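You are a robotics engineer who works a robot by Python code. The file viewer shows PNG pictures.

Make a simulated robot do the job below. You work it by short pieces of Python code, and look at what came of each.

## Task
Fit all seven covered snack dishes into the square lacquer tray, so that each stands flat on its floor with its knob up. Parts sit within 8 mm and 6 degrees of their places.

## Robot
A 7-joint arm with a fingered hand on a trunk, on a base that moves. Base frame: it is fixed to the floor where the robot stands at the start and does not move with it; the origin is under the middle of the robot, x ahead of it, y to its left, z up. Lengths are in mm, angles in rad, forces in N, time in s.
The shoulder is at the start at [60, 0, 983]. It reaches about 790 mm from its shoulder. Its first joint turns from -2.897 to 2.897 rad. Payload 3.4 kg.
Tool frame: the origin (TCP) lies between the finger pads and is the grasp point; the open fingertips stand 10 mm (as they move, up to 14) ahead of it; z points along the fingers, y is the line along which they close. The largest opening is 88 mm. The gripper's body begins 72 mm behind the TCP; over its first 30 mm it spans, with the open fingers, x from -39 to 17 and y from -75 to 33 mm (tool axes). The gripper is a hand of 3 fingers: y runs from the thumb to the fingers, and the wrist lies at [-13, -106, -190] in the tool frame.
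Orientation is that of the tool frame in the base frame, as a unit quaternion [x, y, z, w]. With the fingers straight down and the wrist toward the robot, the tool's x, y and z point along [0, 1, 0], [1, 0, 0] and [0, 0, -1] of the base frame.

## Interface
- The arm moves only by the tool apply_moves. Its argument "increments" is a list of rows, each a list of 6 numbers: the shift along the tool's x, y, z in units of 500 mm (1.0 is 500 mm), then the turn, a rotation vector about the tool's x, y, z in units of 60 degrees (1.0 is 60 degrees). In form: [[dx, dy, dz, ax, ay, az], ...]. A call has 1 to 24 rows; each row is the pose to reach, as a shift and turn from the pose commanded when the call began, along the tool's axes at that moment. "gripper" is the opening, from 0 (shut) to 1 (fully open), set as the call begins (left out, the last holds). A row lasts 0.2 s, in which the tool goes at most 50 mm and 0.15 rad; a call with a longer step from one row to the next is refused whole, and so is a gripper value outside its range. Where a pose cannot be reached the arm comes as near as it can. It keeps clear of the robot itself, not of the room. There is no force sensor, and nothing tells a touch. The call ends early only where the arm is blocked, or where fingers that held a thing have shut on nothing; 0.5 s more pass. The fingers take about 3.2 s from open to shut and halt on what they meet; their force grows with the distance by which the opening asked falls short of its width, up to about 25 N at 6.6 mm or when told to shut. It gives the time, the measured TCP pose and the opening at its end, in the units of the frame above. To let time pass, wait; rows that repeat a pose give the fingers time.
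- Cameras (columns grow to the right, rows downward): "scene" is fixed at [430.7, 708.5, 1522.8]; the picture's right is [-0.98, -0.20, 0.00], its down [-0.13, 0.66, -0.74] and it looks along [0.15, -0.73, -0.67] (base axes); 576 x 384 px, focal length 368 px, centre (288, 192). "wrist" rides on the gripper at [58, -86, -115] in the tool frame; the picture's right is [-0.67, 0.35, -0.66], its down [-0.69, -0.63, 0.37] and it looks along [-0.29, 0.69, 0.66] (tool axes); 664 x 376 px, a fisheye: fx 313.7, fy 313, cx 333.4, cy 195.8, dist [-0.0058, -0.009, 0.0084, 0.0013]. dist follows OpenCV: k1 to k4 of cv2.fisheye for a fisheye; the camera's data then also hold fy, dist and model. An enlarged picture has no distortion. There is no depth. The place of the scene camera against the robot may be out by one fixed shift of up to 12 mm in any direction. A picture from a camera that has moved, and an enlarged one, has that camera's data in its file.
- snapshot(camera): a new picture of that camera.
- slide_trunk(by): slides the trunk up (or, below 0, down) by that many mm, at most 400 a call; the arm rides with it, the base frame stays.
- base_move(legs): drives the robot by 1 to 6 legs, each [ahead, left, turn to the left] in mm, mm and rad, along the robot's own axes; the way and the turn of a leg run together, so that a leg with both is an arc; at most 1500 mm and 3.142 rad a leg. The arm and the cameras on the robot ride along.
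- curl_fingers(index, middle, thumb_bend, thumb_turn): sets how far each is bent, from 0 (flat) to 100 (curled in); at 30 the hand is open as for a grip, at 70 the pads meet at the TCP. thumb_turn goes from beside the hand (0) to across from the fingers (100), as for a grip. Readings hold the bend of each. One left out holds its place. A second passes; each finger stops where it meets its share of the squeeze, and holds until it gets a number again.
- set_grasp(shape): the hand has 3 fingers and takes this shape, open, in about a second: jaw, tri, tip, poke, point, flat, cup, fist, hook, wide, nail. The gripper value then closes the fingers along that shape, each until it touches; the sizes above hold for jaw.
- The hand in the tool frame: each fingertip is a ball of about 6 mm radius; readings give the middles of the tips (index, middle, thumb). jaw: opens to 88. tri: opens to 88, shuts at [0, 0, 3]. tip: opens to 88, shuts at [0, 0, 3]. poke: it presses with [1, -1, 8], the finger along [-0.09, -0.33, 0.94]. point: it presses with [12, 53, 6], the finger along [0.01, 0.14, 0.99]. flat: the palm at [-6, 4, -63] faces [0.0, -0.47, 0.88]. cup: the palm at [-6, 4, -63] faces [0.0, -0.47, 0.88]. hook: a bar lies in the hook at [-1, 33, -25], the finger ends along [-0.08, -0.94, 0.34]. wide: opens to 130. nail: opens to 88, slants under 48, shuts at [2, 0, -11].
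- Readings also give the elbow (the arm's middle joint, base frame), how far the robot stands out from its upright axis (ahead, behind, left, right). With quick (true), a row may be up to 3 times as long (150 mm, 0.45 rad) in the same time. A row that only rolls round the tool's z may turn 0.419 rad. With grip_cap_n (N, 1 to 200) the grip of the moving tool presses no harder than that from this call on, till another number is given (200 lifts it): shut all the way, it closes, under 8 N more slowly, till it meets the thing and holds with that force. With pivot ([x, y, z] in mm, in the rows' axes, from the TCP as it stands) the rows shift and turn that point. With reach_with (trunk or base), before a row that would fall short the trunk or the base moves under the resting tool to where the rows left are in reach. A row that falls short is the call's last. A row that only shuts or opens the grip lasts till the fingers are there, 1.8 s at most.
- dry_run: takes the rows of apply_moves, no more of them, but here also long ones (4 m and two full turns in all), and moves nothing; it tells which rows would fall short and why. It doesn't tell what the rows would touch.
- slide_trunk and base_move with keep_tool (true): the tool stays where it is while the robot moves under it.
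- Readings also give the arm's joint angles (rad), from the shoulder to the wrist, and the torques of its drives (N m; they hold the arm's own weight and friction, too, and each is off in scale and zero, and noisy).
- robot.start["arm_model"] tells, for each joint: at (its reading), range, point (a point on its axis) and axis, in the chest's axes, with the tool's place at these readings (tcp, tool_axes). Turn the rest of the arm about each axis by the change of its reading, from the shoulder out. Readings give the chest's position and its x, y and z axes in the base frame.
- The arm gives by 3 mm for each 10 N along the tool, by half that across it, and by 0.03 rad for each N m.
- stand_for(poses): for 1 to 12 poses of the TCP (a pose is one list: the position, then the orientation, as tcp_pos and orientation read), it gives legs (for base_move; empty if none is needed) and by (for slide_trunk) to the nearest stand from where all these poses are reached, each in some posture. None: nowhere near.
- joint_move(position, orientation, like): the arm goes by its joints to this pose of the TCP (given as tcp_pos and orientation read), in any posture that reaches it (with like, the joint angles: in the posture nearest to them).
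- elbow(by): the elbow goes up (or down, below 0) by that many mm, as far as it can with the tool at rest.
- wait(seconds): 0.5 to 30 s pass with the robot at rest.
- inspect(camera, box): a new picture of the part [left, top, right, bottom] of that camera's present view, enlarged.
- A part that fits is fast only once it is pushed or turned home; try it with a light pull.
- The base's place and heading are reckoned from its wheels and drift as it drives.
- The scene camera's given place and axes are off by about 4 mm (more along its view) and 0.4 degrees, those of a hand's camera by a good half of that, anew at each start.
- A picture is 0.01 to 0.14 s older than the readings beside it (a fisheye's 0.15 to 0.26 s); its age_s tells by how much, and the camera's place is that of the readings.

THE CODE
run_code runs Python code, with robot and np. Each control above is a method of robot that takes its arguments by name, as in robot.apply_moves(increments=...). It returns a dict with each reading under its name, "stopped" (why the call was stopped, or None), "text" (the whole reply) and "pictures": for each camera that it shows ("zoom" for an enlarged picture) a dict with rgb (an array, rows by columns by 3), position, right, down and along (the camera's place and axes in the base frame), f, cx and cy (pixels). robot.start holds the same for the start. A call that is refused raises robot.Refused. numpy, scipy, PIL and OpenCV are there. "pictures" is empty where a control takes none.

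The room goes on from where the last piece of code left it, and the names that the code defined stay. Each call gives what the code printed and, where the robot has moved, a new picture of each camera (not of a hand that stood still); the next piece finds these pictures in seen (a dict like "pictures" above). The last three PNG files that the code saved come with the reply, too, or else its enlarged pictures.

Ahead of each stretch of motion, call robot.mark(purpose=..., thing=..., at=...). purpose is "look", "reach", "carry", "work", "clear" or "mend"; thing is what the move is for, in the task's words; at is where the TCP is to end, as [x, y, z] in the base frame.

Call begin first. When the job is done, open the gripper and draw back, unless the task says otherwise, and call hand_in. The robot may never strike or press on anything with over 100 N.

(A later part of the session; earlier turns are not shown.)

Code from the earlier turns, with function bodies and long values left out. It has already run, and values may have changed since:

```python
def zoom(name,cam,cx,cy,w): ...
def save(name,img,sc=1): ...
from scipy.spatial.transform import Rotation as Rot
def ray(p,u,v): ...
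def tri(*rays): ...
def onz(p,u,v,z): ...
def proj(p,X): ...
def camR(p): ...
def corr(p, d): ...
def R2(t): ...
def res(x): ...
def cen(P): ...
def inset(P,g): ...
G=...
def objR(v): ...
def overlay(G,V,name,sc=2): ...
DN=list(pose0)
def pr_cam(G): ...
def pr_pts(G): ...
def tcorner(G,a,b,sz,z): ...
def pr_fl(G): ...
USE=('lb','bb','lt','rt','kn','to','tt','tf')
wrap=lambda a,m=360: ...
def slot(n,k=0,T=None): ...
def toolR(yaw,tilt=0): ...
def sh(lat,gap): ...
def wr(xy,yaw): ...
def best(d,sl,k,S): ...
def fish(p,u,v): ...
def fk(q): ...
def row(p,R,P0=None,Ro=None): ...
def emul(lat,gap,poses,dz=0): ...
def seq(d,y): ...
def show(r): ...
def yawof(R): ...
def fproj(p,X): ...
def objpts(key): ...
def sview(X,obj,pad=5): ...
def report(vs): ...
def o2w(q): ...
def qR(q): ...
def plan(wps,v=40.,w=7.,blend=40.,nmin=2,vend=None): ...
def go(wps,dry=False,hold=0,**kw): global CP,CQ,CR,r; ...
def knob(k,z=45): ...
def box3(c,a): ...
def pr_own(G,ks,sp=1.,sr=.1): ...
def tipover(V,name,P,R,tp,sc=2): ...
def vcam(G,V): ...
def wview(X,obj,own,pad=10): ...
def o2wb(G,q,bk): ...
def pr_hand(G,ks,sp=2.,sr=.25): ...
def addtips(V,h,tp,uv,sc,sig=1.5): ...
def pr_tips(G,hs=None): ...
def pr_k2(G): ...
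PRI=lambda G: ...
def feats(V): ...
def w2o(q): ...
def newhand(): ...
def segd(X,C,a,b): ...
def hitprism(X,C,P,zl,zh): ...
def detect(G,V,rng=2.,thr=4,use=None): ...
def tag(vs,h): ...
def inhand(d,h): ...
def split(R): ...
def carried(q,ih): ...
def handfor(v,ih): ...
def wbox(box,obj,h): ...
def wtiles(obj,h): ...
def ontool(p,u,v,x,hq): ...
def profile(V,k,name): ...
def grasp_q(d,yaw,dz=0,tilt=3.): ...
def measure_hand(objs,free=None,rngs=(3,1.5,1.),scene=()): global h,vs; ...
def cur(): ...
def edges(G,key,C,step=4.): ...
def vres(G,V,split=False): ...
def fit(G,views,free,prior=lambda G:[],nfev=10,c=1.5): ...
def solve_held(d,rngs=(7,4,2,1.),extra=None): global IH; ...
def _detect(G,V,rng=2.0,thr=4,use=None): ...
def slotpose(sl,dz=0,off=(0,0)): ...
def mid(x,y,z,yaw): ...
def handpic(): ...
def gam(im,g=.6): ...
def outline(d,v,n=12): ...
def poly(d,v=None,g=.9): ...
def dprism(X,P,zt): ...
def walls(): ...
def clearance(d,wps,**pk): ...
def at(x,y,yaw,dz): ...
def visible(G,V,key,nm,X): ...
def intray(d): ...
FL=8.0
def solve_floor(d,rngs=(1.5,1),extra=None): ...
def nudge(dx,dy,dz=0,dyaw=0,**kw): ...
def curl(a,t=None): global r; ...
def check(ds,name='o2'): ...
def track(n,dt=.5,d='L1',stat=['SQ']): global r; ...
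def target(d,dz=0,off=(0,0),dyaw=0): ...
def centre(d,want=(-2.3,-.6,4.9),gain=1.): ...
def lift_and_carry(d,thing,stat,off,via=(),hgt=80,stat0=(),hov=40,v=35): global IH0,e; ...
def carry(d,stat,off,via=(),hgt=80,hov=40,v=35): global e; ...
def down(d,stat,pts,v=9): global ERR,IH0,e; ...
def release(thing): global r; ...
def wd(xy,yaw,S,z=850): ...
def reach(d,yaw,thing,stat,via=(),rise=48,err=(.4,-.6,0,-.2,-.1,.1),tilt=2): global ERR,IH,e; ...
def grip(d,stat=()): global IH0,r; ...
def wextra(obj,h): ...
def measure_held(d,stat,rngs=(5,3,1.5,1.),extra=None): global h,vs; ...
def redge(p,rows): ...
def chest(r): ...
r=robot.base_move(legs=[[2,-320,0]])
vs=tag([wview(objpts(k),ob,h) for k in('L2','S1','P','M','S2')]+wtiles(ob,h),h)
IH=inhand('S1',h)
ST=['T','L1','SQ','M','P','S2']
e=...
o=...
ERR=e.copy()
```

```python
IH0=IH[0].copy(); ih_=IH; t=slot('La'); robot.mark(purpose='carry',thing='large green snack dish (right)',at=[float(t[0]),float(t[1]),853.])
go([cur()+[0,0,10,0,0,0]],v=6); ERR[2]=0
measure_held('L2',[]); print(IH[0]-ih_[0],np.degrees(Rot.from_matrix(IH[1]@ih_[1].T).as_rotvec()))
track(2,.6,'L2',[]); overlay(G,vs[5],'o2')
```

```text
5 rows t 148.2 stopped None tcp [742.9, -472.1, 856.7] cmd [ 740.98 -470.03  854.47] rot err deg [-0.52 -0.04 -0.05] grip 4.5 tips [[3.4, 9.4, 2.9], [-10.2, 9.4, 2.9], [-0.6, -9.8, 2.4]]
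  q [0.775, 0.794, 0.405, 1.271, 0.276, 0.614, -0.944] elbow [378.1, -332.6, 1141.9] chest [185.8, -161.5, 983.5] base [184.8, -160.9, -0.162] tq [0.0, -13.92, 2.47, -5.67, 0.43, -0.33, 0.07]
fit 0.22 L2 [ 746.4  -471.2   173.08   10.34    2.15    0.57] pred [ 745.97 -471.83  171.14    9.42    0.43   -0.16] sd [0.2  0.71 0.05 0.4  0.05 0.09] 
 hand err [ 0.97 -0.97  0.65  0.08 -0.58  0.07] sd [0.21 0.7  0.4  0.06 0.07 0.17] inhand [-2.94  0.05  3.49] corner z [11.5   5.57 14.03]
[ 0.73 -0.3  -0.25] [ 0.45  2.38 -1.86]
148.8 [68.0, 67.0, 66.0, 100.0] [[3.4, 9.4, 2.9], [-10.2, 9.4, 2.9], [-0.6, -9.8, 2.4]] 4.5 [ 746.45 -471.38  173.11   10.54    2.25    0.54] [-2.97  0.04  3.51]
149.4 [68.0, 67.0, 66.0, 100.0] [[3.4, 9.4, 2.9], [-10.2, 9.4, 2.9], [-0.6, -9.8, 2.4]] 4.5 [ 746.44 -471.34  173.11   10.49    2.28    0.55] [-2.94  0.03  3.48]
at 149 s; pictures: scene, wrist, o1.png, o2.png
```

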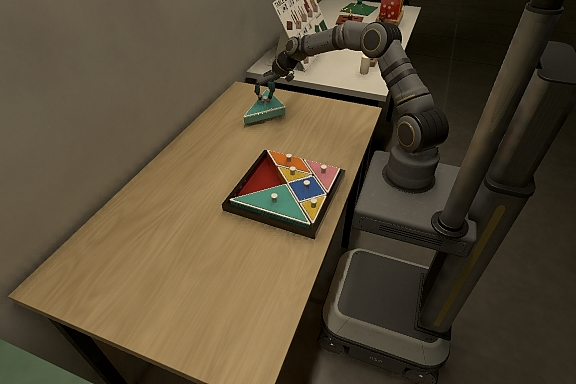

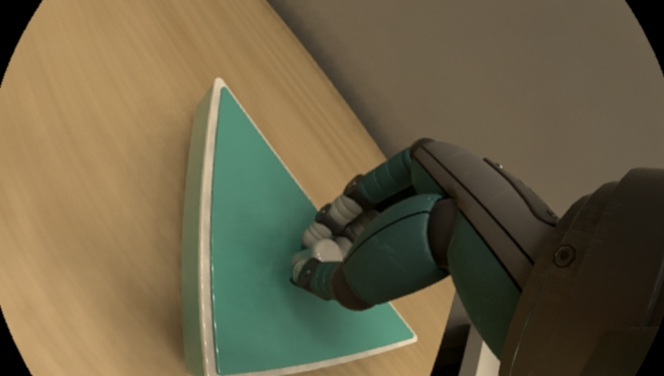

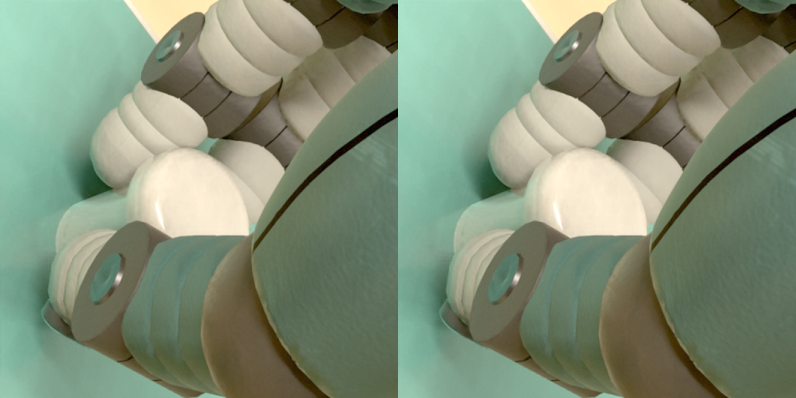

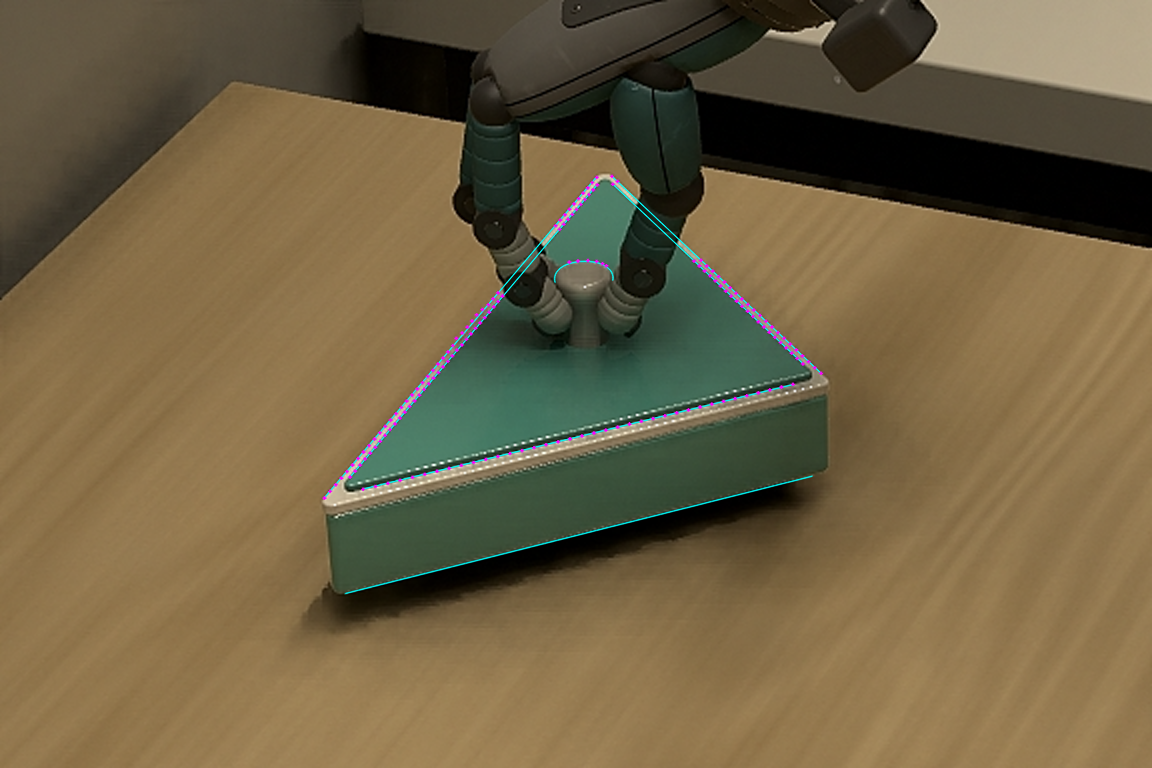

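```python
ERR=np.array([-.3,0,0,0,-.3,0]); ST=['T','L1','SQ','M','P','S2','S1']; IH0=IH[0].copy()
p=G['L2'].copy(); wps=[at(p[0],p[1]+3,p[2],45),at(715,-300,p[2]-2,82),handfor(target('L2',74,(2,0)),IH),handfor(target('L2',43,(2,0)),IH)]; pk=dict(v=33,blend=30)
if clearance('L2',wps,**pk)>5:
    go(wps,**pk); print(r['bend'])
    if not r['stopped']: e=measure_held('L2',ST,rngs=(7,4,2,1,1)); print(intray('L2')); report(vs[:6])
overlay(G,vs[5],'o2'); overlay(G,vs[0],'o1',1.2)
```

```text
T:129 M:127 P:106 P:79 P:57 P:50 P:48 P:46 P:42 P:42 kP:26 kP:20 kP:21 kS2:22 kS2:20 kS2:18 SQ:11
17 rows t 154.1 stopped None tcp [664.2, -73.8, 896.3] cmd [661.32 -72.3  895.67] rot err deg [-0.26  0.01  0.18] grip 4.5 tips [[3.4, 9.4, 2.9], [-10.2, 9.4, 2.9], [-0.6, -9.8, 2.4]]
  q [0.009, 0.073, 0.497, 2.145, -0.822, 0.4, 1.023] elbow [295.3, -165.1, 1241.1] chest [185.8, -161.8, 982.7] base [184.8, -160.9, -0.162] tq [0.55, -7.22, 0.12, -5.21, -0.13, -0.48, -0.02]
[69.0, 67.0, 66.0, 100.0]
fit 0.28 L2 [665.   -71.64 169.58  52.32   1.37   0.44] pred [664.17 -72.85 168.45  51.     0.     0.  ] sd [0.05 0.09 0.03 0.08 0.04 0.07] 
 hand err [ 0.63  0.83  0.57  0.2  -0.16  0.06] sd [0.04 0.04 0.04 0.01 0.02 0.03] inhand [-2.61 -0.06  2.7 ] corner z [53.26 49.26 54.49]
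[ 2.57  1.35  1.14 44.51  1.37  0.44]
wrist L2.lt1:0.68(19) L2.lb2:-0.19(21) L1.lt0:-0.01(17) L1.rt0:-0.03(18) L1.rt1:-0.09(3)
wrist L2.lt0:-0.11(15) L2.rt0:0.12(13) L2.lb2:-0.07(17) L1.lt0:-0.05(18) L1.rt0:-0.01(20) P.lb0:-0.04(3) P.lb3:0.12(5) S2.rt1:0.09(3) S2.lb2:0.21(8)
wrist L2.lt0:-0.05(29) L2.rt0:0.16(29) L2.lt1:0.02(7) T.to2:-0.21(3) P.lt2:-0.04(5) P.rt2:0.18(7) P.lb3:0.14(16)
wrist L2.lt1:0.56(8)
wrist L2.lb2:0.14(33) T.to0:0.09(16) L1.lt0:-0.01(32) L1.rt0:-0.04(32) L1.lt1:-0.08(24) L1.rt1:-0.13(24) L1.kn:-0.10(13)
scene L2.lt0:0.06(22) L2.rt0:0.00(23) L2.lt1:-0.04(41) L2.rt1:0.07(43) L2.lb2:0.03(37) L2.kn:-0.17(8) T.to3:0.01(3) L1.lt0:0.01(37) L1.rt0:-0.01(37) L1.lt2:0.04(15) L1.rt2:-0.03(15) L1.kn:0.04(22) SQ.lt0:-0.02(11) SQ.rt0:0.16(9) SQ.lb1:0.11(16) SQ.kn:-0.23(8) P.lb0:0.02(13) P.lt1:-0.03(7) P.rt1:-0.01(4) P.lt2:0.04(17) P.kn:0.24(22) S2.lb0:0.01(13) S2.lt1:0.03(13) S2.lb2:0.02(5) S2.kn:0.13(22)
at 154 s; pictures: scene, wrist, o2.png, o1.png
```

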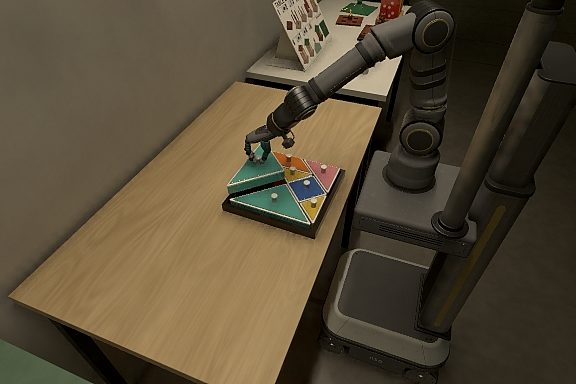

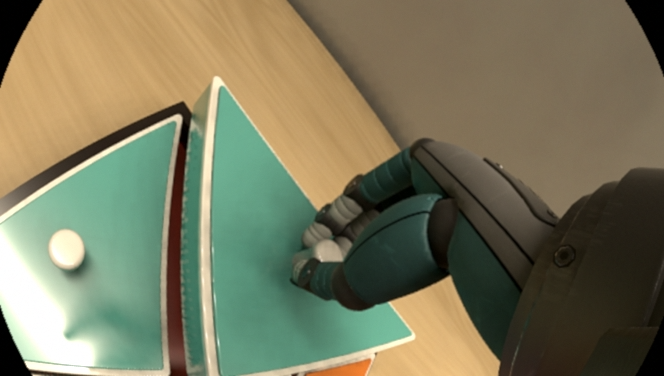

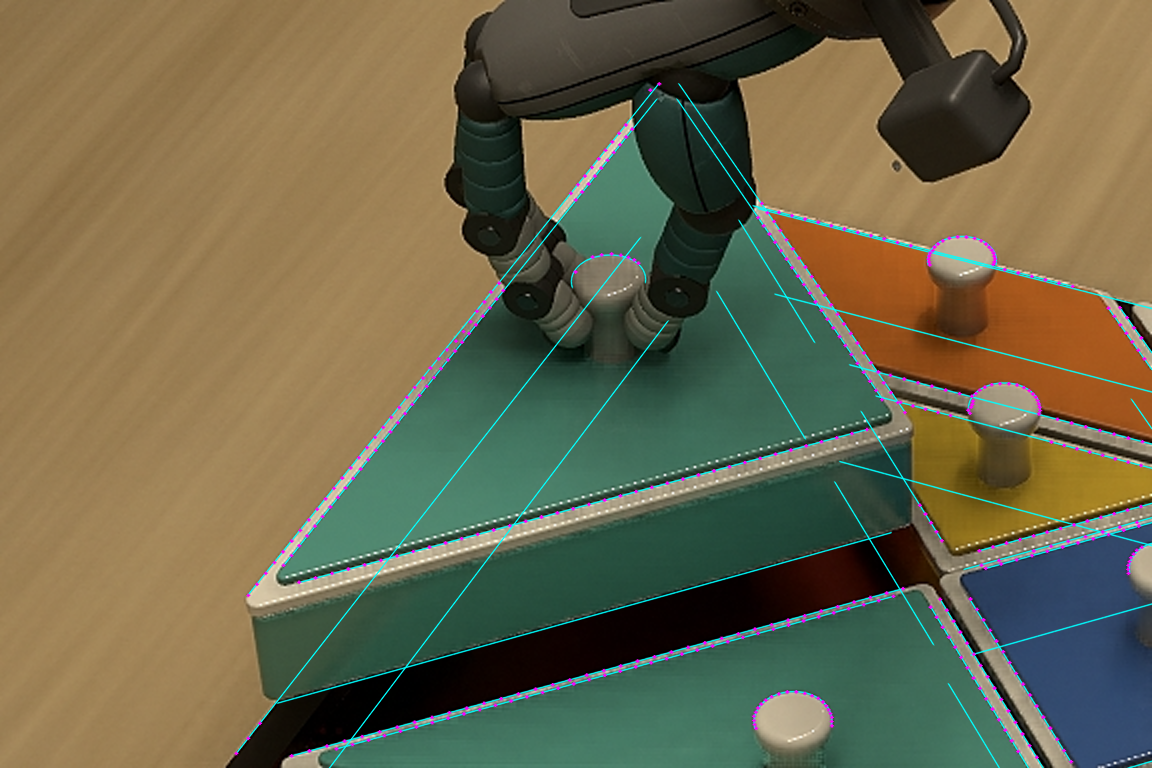

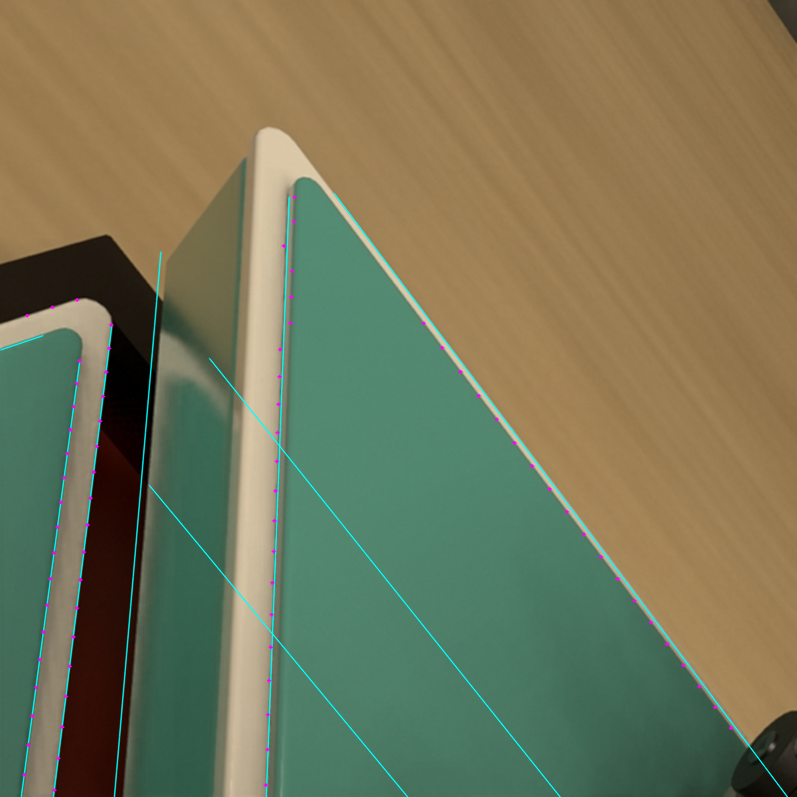

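```python
for i in range(2):
    r=robot.wait(seconds=.5); e=measure_held('L2',ST,rngs=(4,2,1,1)); print(r['t'],r['fingertips'],intray('L2'))
report(vs[:6]); overlay(G,vs[0],'o1',1.2)
```

```text
fit 0.26 L2 [665.36 -73.14 169.57  51.46   1.19   0.45] pred [664.07 -72.48 169.38  51.76   1.24   0.37] sd [0.05 0.08 0.03 0.07 0.04 0.07] 
 hand err [ 0.81 -0.36  0.37  0.19 -0.19  0.05] sd [0.04 0.03 0.04 0.01 0.02 0.03] inhand [-2.88  0.09  3.38] corner z [52.37 48.77 53.26]
154.6 [[3.4, 9.4, 2.9], [-10.2, 9.4, 2.9], [-0.6, -9.8, 2.4]] [ 3.22 -0.05  1.12 43.64  1.19  0.45]
fit 0.26 L2 [665.38 -73.14 169.58  51.45   1.23   0.42] pred [664.24 -72.79 169.37  51.09   1.09   0.38] sd [0.05 0.08 0.03 0.07 0.04 0.07] 
 hand err [ 0.86 -0.34  0.4   0.19 -0.16  0.06] sd [0.04 0.03 0.04 0.01 0.02 0.03] inhand [-2.89  0.07  3.42] corner z [52.33 48.71 53.34]
155.1 [[3.4, 9.4, 2.9], [-10.2, 9.4, 2.9], [-0.6, -9.8, 2.4]] [ 3.24 -0.04  1.13 43.63  1.23  0.42]
wrist L2.lt1:0.14(24) L2.lb2:-0.11(21) L1.lt0:-0.02(17) L1.rt0:-0.03(18) L1.rt1:-0.10(3)
wrist L2.lt0:-0.09(16) L2.rt0:0.10(15) L2.lb2:-0.08(17) L1.lt0:-0.05(16) L1.rt0:-0.01(20) P.lb0:-0.04(3) P.lb3:0.08(5) S2.rt1:0.08(3) S2.lb2:0.18(9)
wrist L2.lt0:-0.05(29) L2.rt0:0.08(27) L2.lt1:0.02(7) T.to2:-0.21(3) P.lt2:-0.05(5) P.rt2:0.16(7) P.lb3:0.12(16)
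wrist L2.lt1:0.09(8)
wrist L2.lb2:0.18(34) T.to0:0.09(16) L1.lt0:-0.01(33) L1.rt0:-0.04(32) L1.lt1:-0.08(24) L1.rt1:-0.13(23) L1.kn:-0.12(12)
scene L2.lt0:0.04(22) L2.rt0:0.00(23) L2.lt1:-0.09(41) L2.rt1:0.03(42) L2.lb2:0.02(37) L2.kn:-0.24(6) T.to3:-0.02(4) L1.lt0:-0.03(37) L1.rt0:-0.03(37) L1.lt2:0.05(16) L1.rt2:-0.03(15) L1.kn:0.01(22) SQ.lt0:-0.05(11) SQ.rt0:0.15(11) SQ.lb1:0.12(16) SQ.kn:-0.24(8) P.lb0:0.04(13) P.lt1:-0.03(7) P.rt1:0.01(4) P.lt2:0.02(17) P.kn:0.23(22) S2.lb0:0.03(13) S2.lt1:0.00(13) S2.lb2:-0.01(5) S2.kn:0.11(22)
at 155 s; pictures: scene, wrist, o1.png
```

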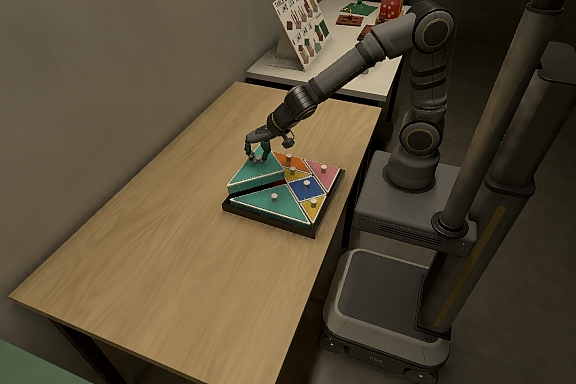

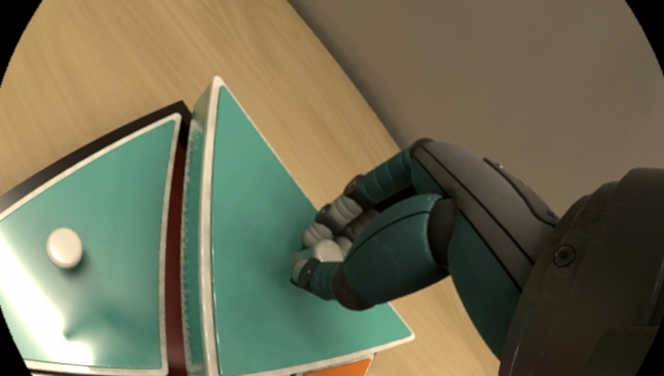

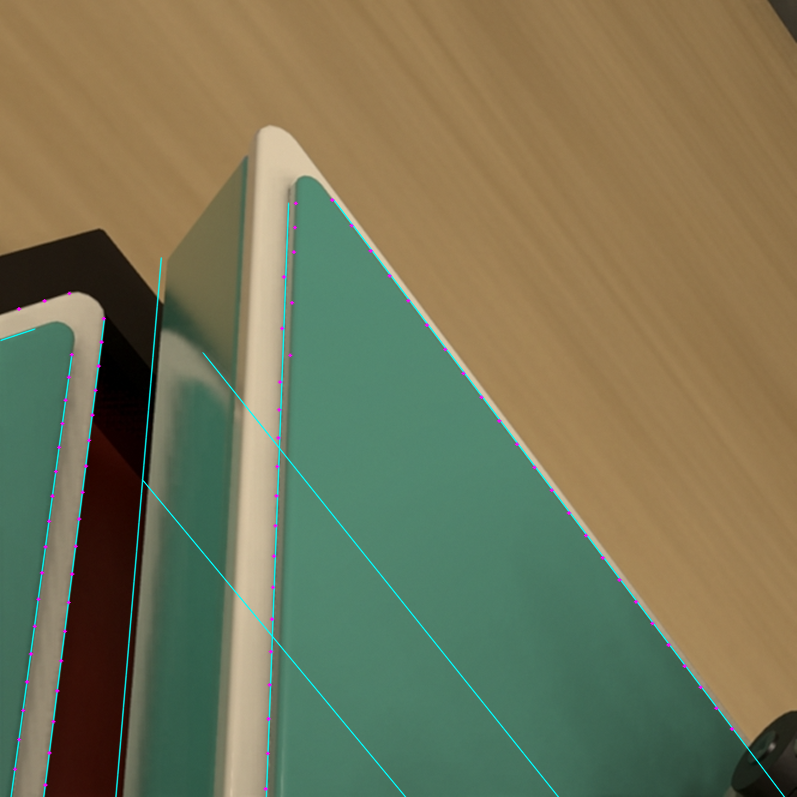

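```python
def down(d,stat,pts,v=9):
    global ERR,IH0,e
    ERR=e.copy(); IH0=IH[0].copy()
    wps=[handfor(target(d,dz,off),IH) for dz,off in pts]; pk=dict(v=v,blend=5); clearance(d,wps,**pk); go(wps,**pk); robot.wait(seconds=.5)
    e=measure_held(d,stat,rngs=(4,2,1,1)); o=intray(d); print('offset',o); return o
o=down('L2',ST,[(36,(2.3,-.3)),(22,(1.,-.3))],v=7); overlay(G,vs[5],'o2')
```

```text
P:10 SQ:7 SQ:3 SQ:3 SQ:3 SQ:3
6 rows t 156.6 stopped None tcp [661.2, -71.8, 875.2] cmd [659.11 -72.03 874.16] rot err deg [-0.15  0.26  0.23] grip 4.5 tips [[3.4, 9.4, 2.9], [-10.2, 9.4, 2.9], [-0.6, -9.8, 2.4]]
  q [-0.049, 0.127, 0.469, 2.171, -1.052, 0.407, 1.271] elbow [308.4, -158.8, 1235.5] chest [185.8, -161.8, 982.7] base [184.8, -160.9, -0.162] tq [-0.23, -7.04, 0.27, -4.91, -0.32, -0.19, 0.05]
fit 0.24 L2 [663.15 -71.35 168.52  29.12   0.3    0.22] pred [663.13 -72.94 168.45  30.     0.     0.  ] sd [0.04 0.08 0.03 0.08 0.04 0.08] 
 hand err [ 0.89  1.22 -0.52  0.23 -0.19  0.23] sd [0.03 0.03 0.04 0.01 0.03 0.03] inhand [-2.87  0.06  3.38] corner z [29.5  28.42 29.45]
offset [ 0.7   1.26  0.08 21.31  0.3   0.22]
at 157 s; pictures: scene, wrist, o2.png
```

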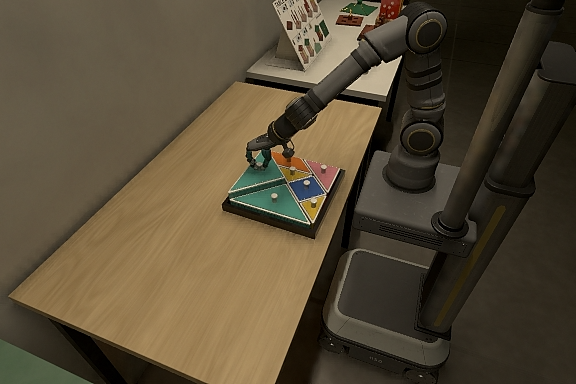

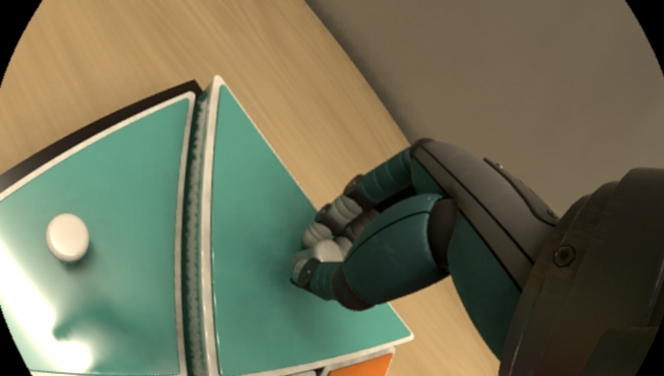

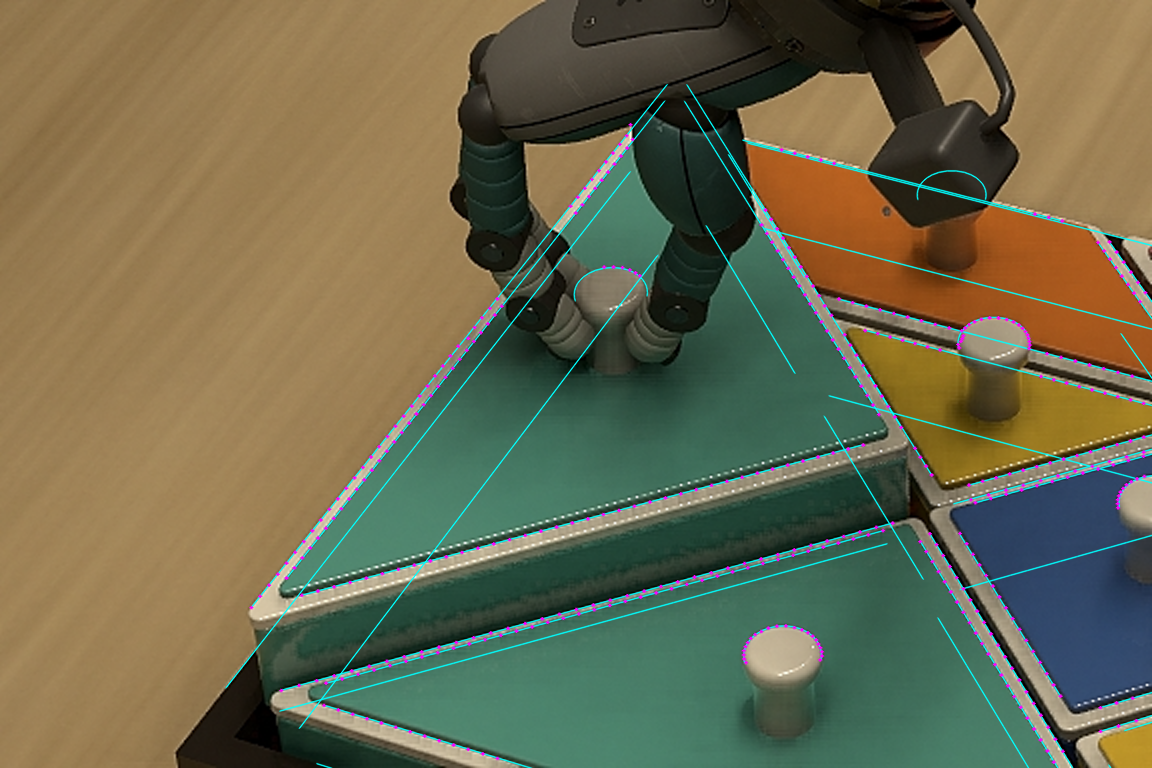

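```python
o=down('L2',ST,[(17.5,(-.4,.2)),(-.6,(-.4,0))],v=6); overlay(G,vs[5],'o2')
```

```text
T:2 T:1 T:2 T:2 T:2 T:2 T:2
7 rows t 158.9 stopped None tcp [659.5, -76.2, 853.8] cmd [657.77 -73.02 852.42] rot err deg [-0.27 -0.24  0.16] grip 4.3 tips [[4.1, 7.8, 3.3], [-10.2, 9.4, 2.9], [-0.6, -9.8, 2.4]]
  q [-0.091, 0.169, 0.426, 2.21, -1.276, 0.386, 1.489] elbow [319.9, -163.7, 1235.1] chest [185.5, -161.7, 982.8] base [184.8, -160.9, -0.162] tq [0.09, -5.74, 0.01, -3.8, -0.19, 0.19, 0.03]
fit 0.22 L2 [661.11 -74.88 169.08   8.73  -0.25  -0.25] pred [661.82 -72.37 168.45   7.4    0.     0.  ] sd [0.04 0.08 0.03 0.08 0.05 0.08] 
 hand err [ 0.2  -1.25  0.21  0.32 -0.31 -0.23] sd [0.02 0.02 0.03 0.01 0.02 0.03] inhand [-2.95  0.04  2.79] corner z [8.33 9.34 8.53]
offset [-0.59 -2.6   0.63  0.92 -0.25 -0.25]
at 159 s; pictures: scene, wrist, o2.png
```

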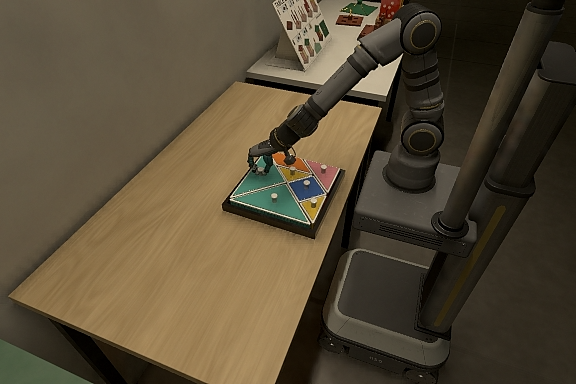

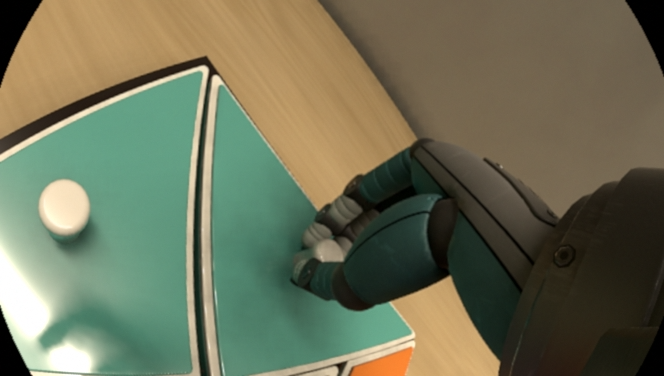

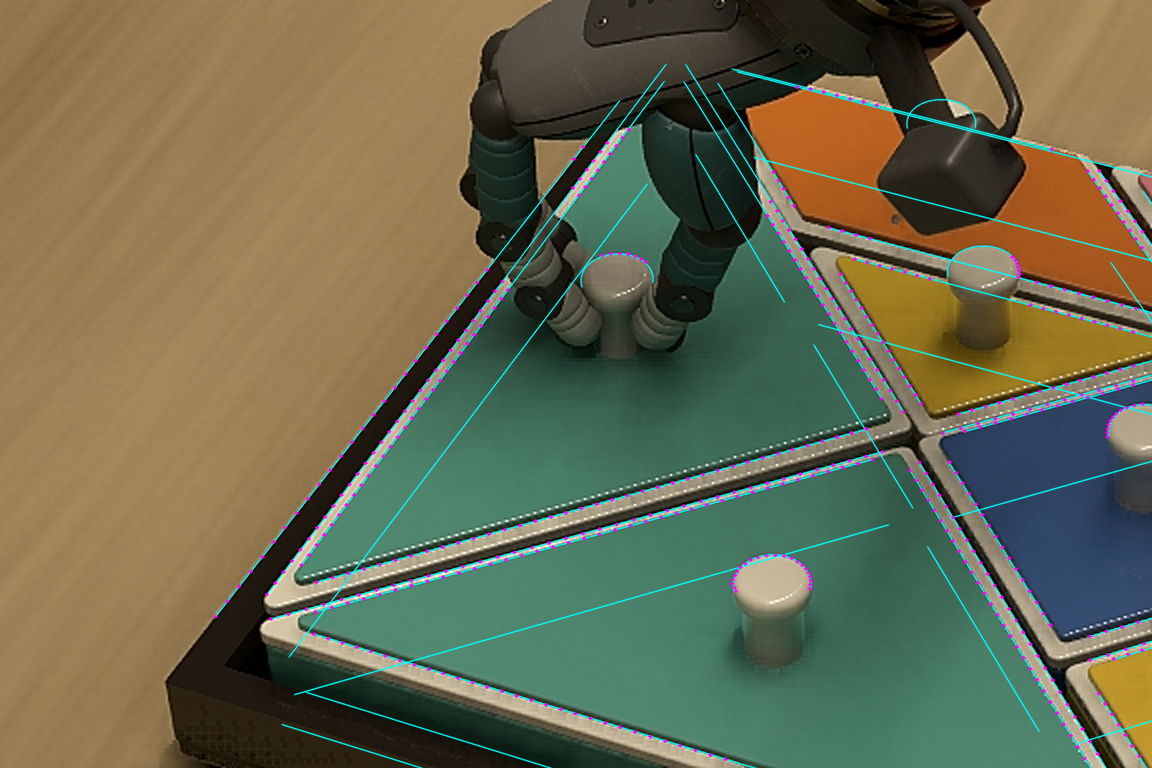

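```python
ERR=e.copy(); nudge(.2,1.8,-.8); robot.wait(seconds=.5)
e=measure_held('L2',ST,rngs=(3,1.5,1)); o=intray('L2'); print(o); overlay(G,vs[5],'o2')
```

```text
3 rows t 160.5 stopped None tcp [659.7, -72.6, 852.0] cmd [658.33 -71.3  851.62] rot err deg [-0.35 -0.15  0.16] grip 6.1 tips [[4.6, 8.8, 4.1], [-9.0, 9.6, 4.1], [-0.9, -10.5, 2.9]]
  q [-0.099, 0.178, 0.428, 2.204, -1.286, 0.393, 1.504] elbow [321.4, -163.3, 1231.2] chest [185.7, -162.0, 982.7] base [184.8, -160.9, -0.162] tq [-0.5, -6.43, 1.18, -3.25, -0.01, -0.4, 0.06]
fit 0.22 L2 [660.85 -74.2  169.03   8.42  -0.    -0.15] pred [661.67 -73.16 169.08   7.93  -0.25  -0.25] sd [0.04 0.08 0.03 0.08 0.04 0.08] 
 hand err [-0.17 -0.64 -0.46  0.36 -0.32 -0.24] sd [0.02 0.02 0.03 0.01 0.02 0.02] inhand [-4.7  -0.24  1.73] corner z [8.22 8.47 8.59]
[-0.98 -1.99  0.58  0.61 -0.   -0.15]
at 161 s; pictures: scene, wrist, o2.png
```

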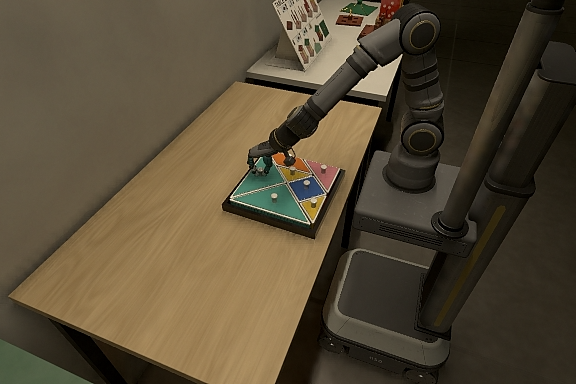

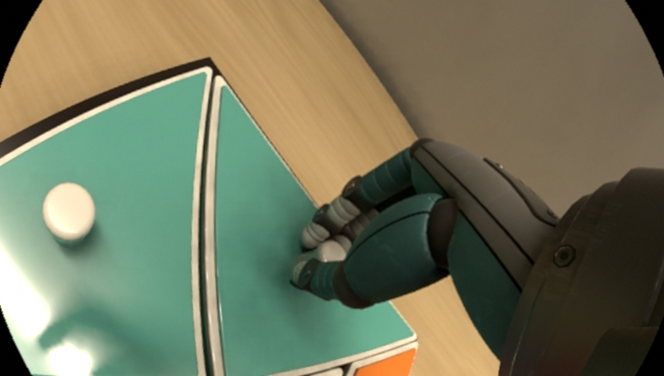

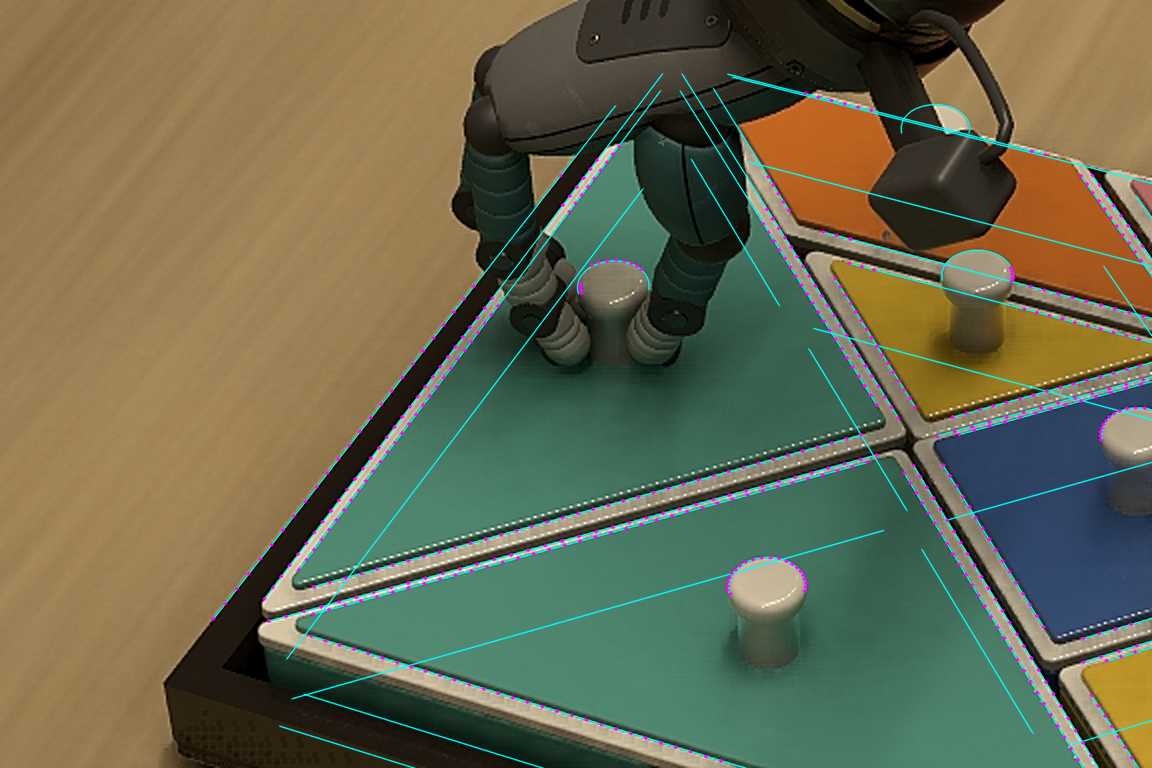

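```python
ERR=e.copy(); release('large green snack dish (right)')
c=cur(); end=np.array([560,-190,1010,0,0,0.])
robot.mark(purpose='clear',thing='square lacquer tray with the seven dishes',at=[560,-190,1010])
go([c+[0,0,70,0,0,0],end],v=35,blend=30,gripper=.6); r=robot.wait(seconds=.5)
h=newhand(); ob=DN+['T']
vs=tag([wview(objpts(k),[k,'T'],h) for k in DN]+[sview(objpts(k),[k,'T']) for k in DN]+[sview(objpts('T'),['T'])],h)
for rng in(4,2):
    for V in vs: detect(G,V,rng,use=USE)
    fit(G,vs,{h:None,'L2':[0,1,2]},lambda G:pr_hand(G,[h]),c=1.5*rng)
for rng in(1.5,1):
    for V in vs: detect(G,V,rng,use=USE)
    m,SD=fit(G,vs,{h:None,'T':None,**{k:None for k in DN}},lambda G:pr_hand(G,[h]))
print(m,'tray moved',G['T']-G['T_0'])
for k in DN: print(k,intray(k),SD[k])
save('o1',vs[-1]['p']['rgb'],2); save('o2',wview(objpts('T'),['T'],h)['p']['rgb'],1.5)
```

```text
t 162.5 stopped None tcp [658.9, -72.4, 852.4] cmd [658.33 -71.3  851.62] rot err deg [-0.34  0.01  0.15] grip 26.3 tips [[5.4, 22.9, 3.2], [-9.6, 21.6, 3.2], [-1.1, -18.5, 2.7]]
  q [-0.098, 0.178, 0.428, 2.206, -1.285, 0.391, 1.503] elbow [321.4, -163.3, 1231.2] chest [185.3, -161.9, 982.8] base [184.7, -160.9, -0.162] tq [-0.02, -4.77, 0.59, -2.86, -0.04, -0.15, 0.04]
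  bend [55.0, 56.0, 61.0, 100.0]
10 rows t 165.2 stopped None tcp [558.5, -190.5, 1009.6] cmd [ 556.73 -191.63 1010.46] rot err deg [-0.4  -0.16  0.19] grip 51.6 tips [[5.0, 31.9, 3.4], [-9.5, 32.1, 3.0], [0.1, -33.3, 1.1]]
  q [-0.117, -0.52, -0.072, 2.285, 0.052, 0.735, -0.145] elbow [144.1, -169.4, 1227.8] chest [185.2, -161.3, 982.5] base [184.8, -160.9, -0.162] tq [0.36, -2.13, 0.37, -4.6, 0.04, -0.48, 0.04]
0.25984267318313437 tray moved [0.01 0.6  0.  ]
L1 [ 0.38 -0.12  0.11  0.55 -0.03 -0.1 ] [0.08 0.14 0.05 0.13 0.09 0.07]
SQ [ 1.5  -0.63  0.23  0.51  0.06  0.04] [0.05 0.14 0.07 0.13 0.1  0.1 ]
M [ 0.65 -1.45 -0.    0.47  0.2  -0.15] [0.06 0.18 0.06 0.17 0.15 0.2 ]
S1 [ 0.07 -1.91  1.01  0.46  0.12 -0.42] [0.05 0.14 0.08 0.14 0.18 0.18]
L2 [-0.77 -2.7   0.54  0.49  0.03 -0.07] [0.11 0.2  0.06 0.18 0.08 0.12]
S2 [-1.51 -0.38  0.26  0.69  0.09  0.05] [0.09 0.18 0.1  0.16 0.22 0.14]
P [ 0.94 -1.09 -0.01  0.64  0.02  0.07] [0.08 0.19 0.04 0.15 0.16 0.1 ]
at 166 s; pictures: scene, wrist, o1.png, o2.png
```

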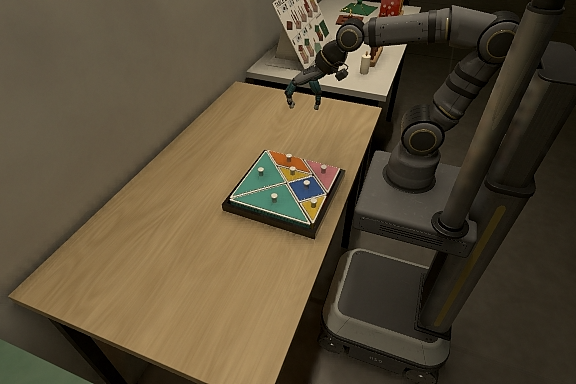

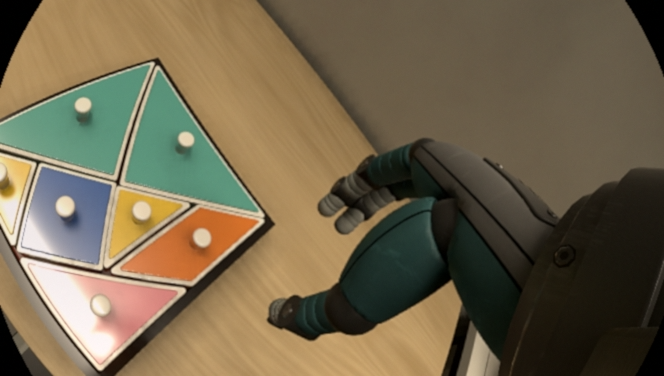

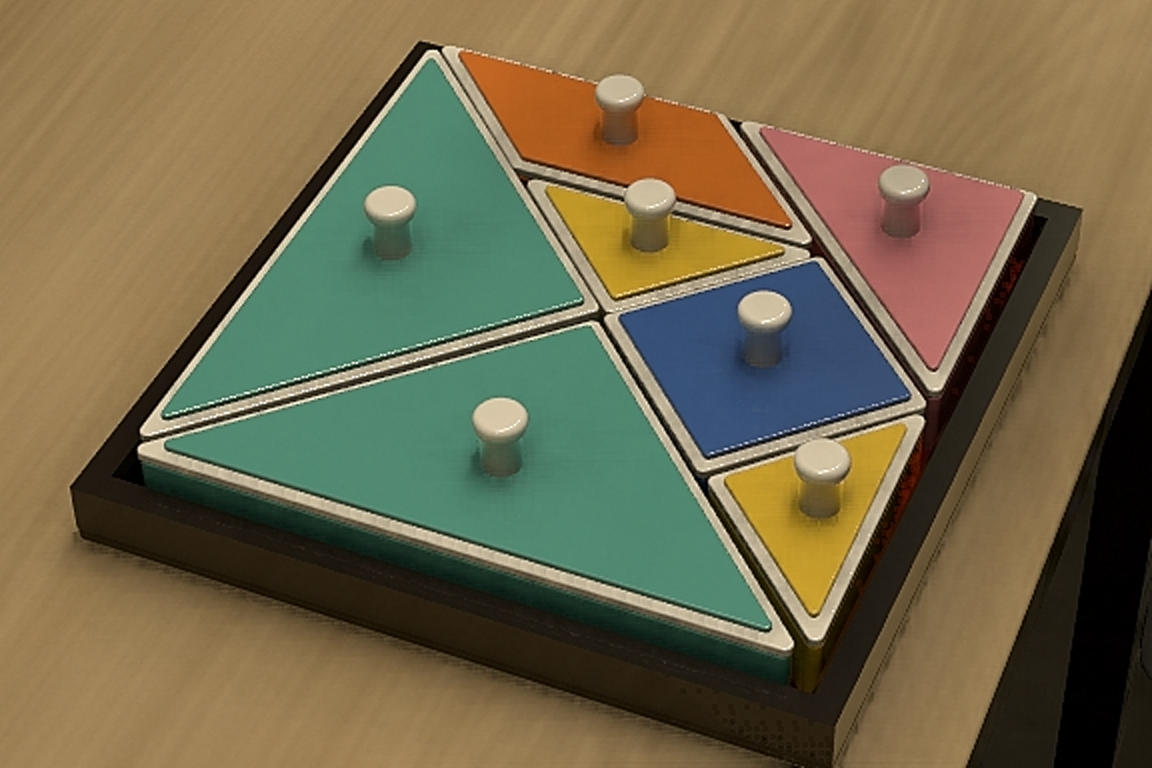

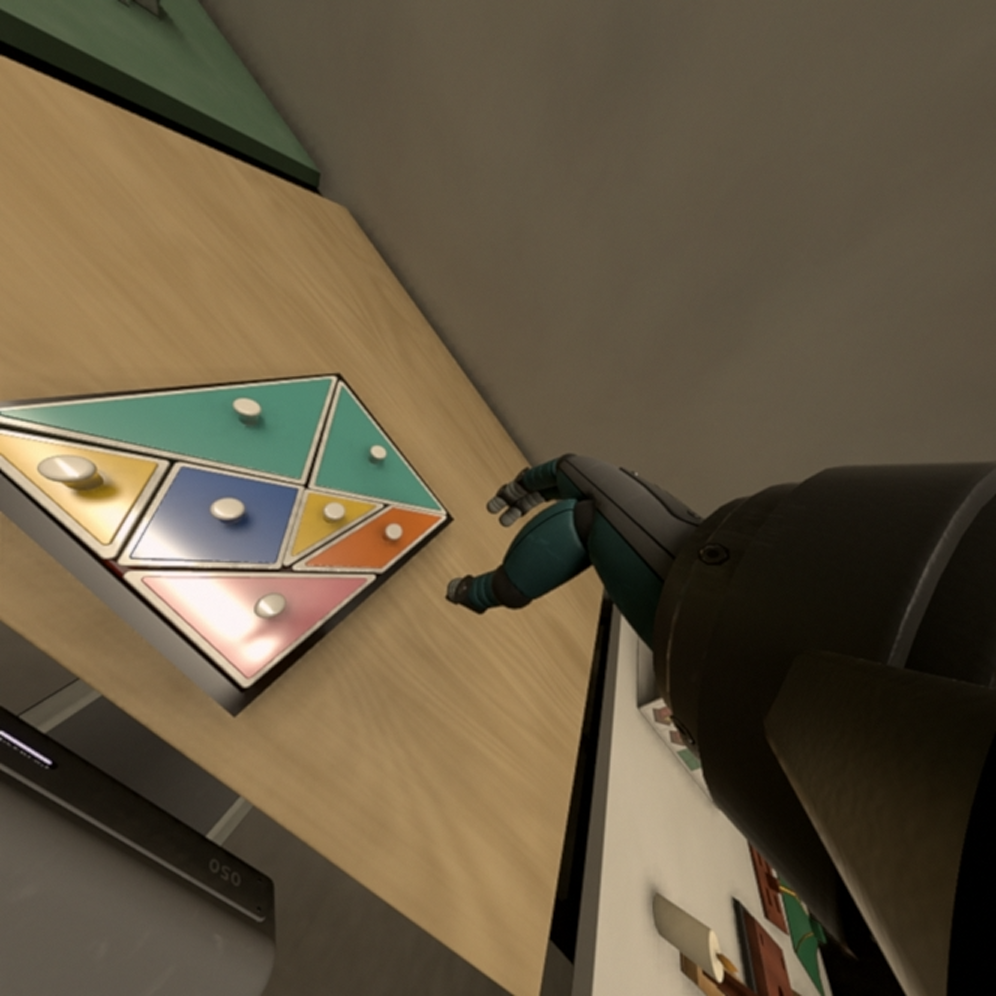

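Request:
hand_in()

```text
Handed in.
```

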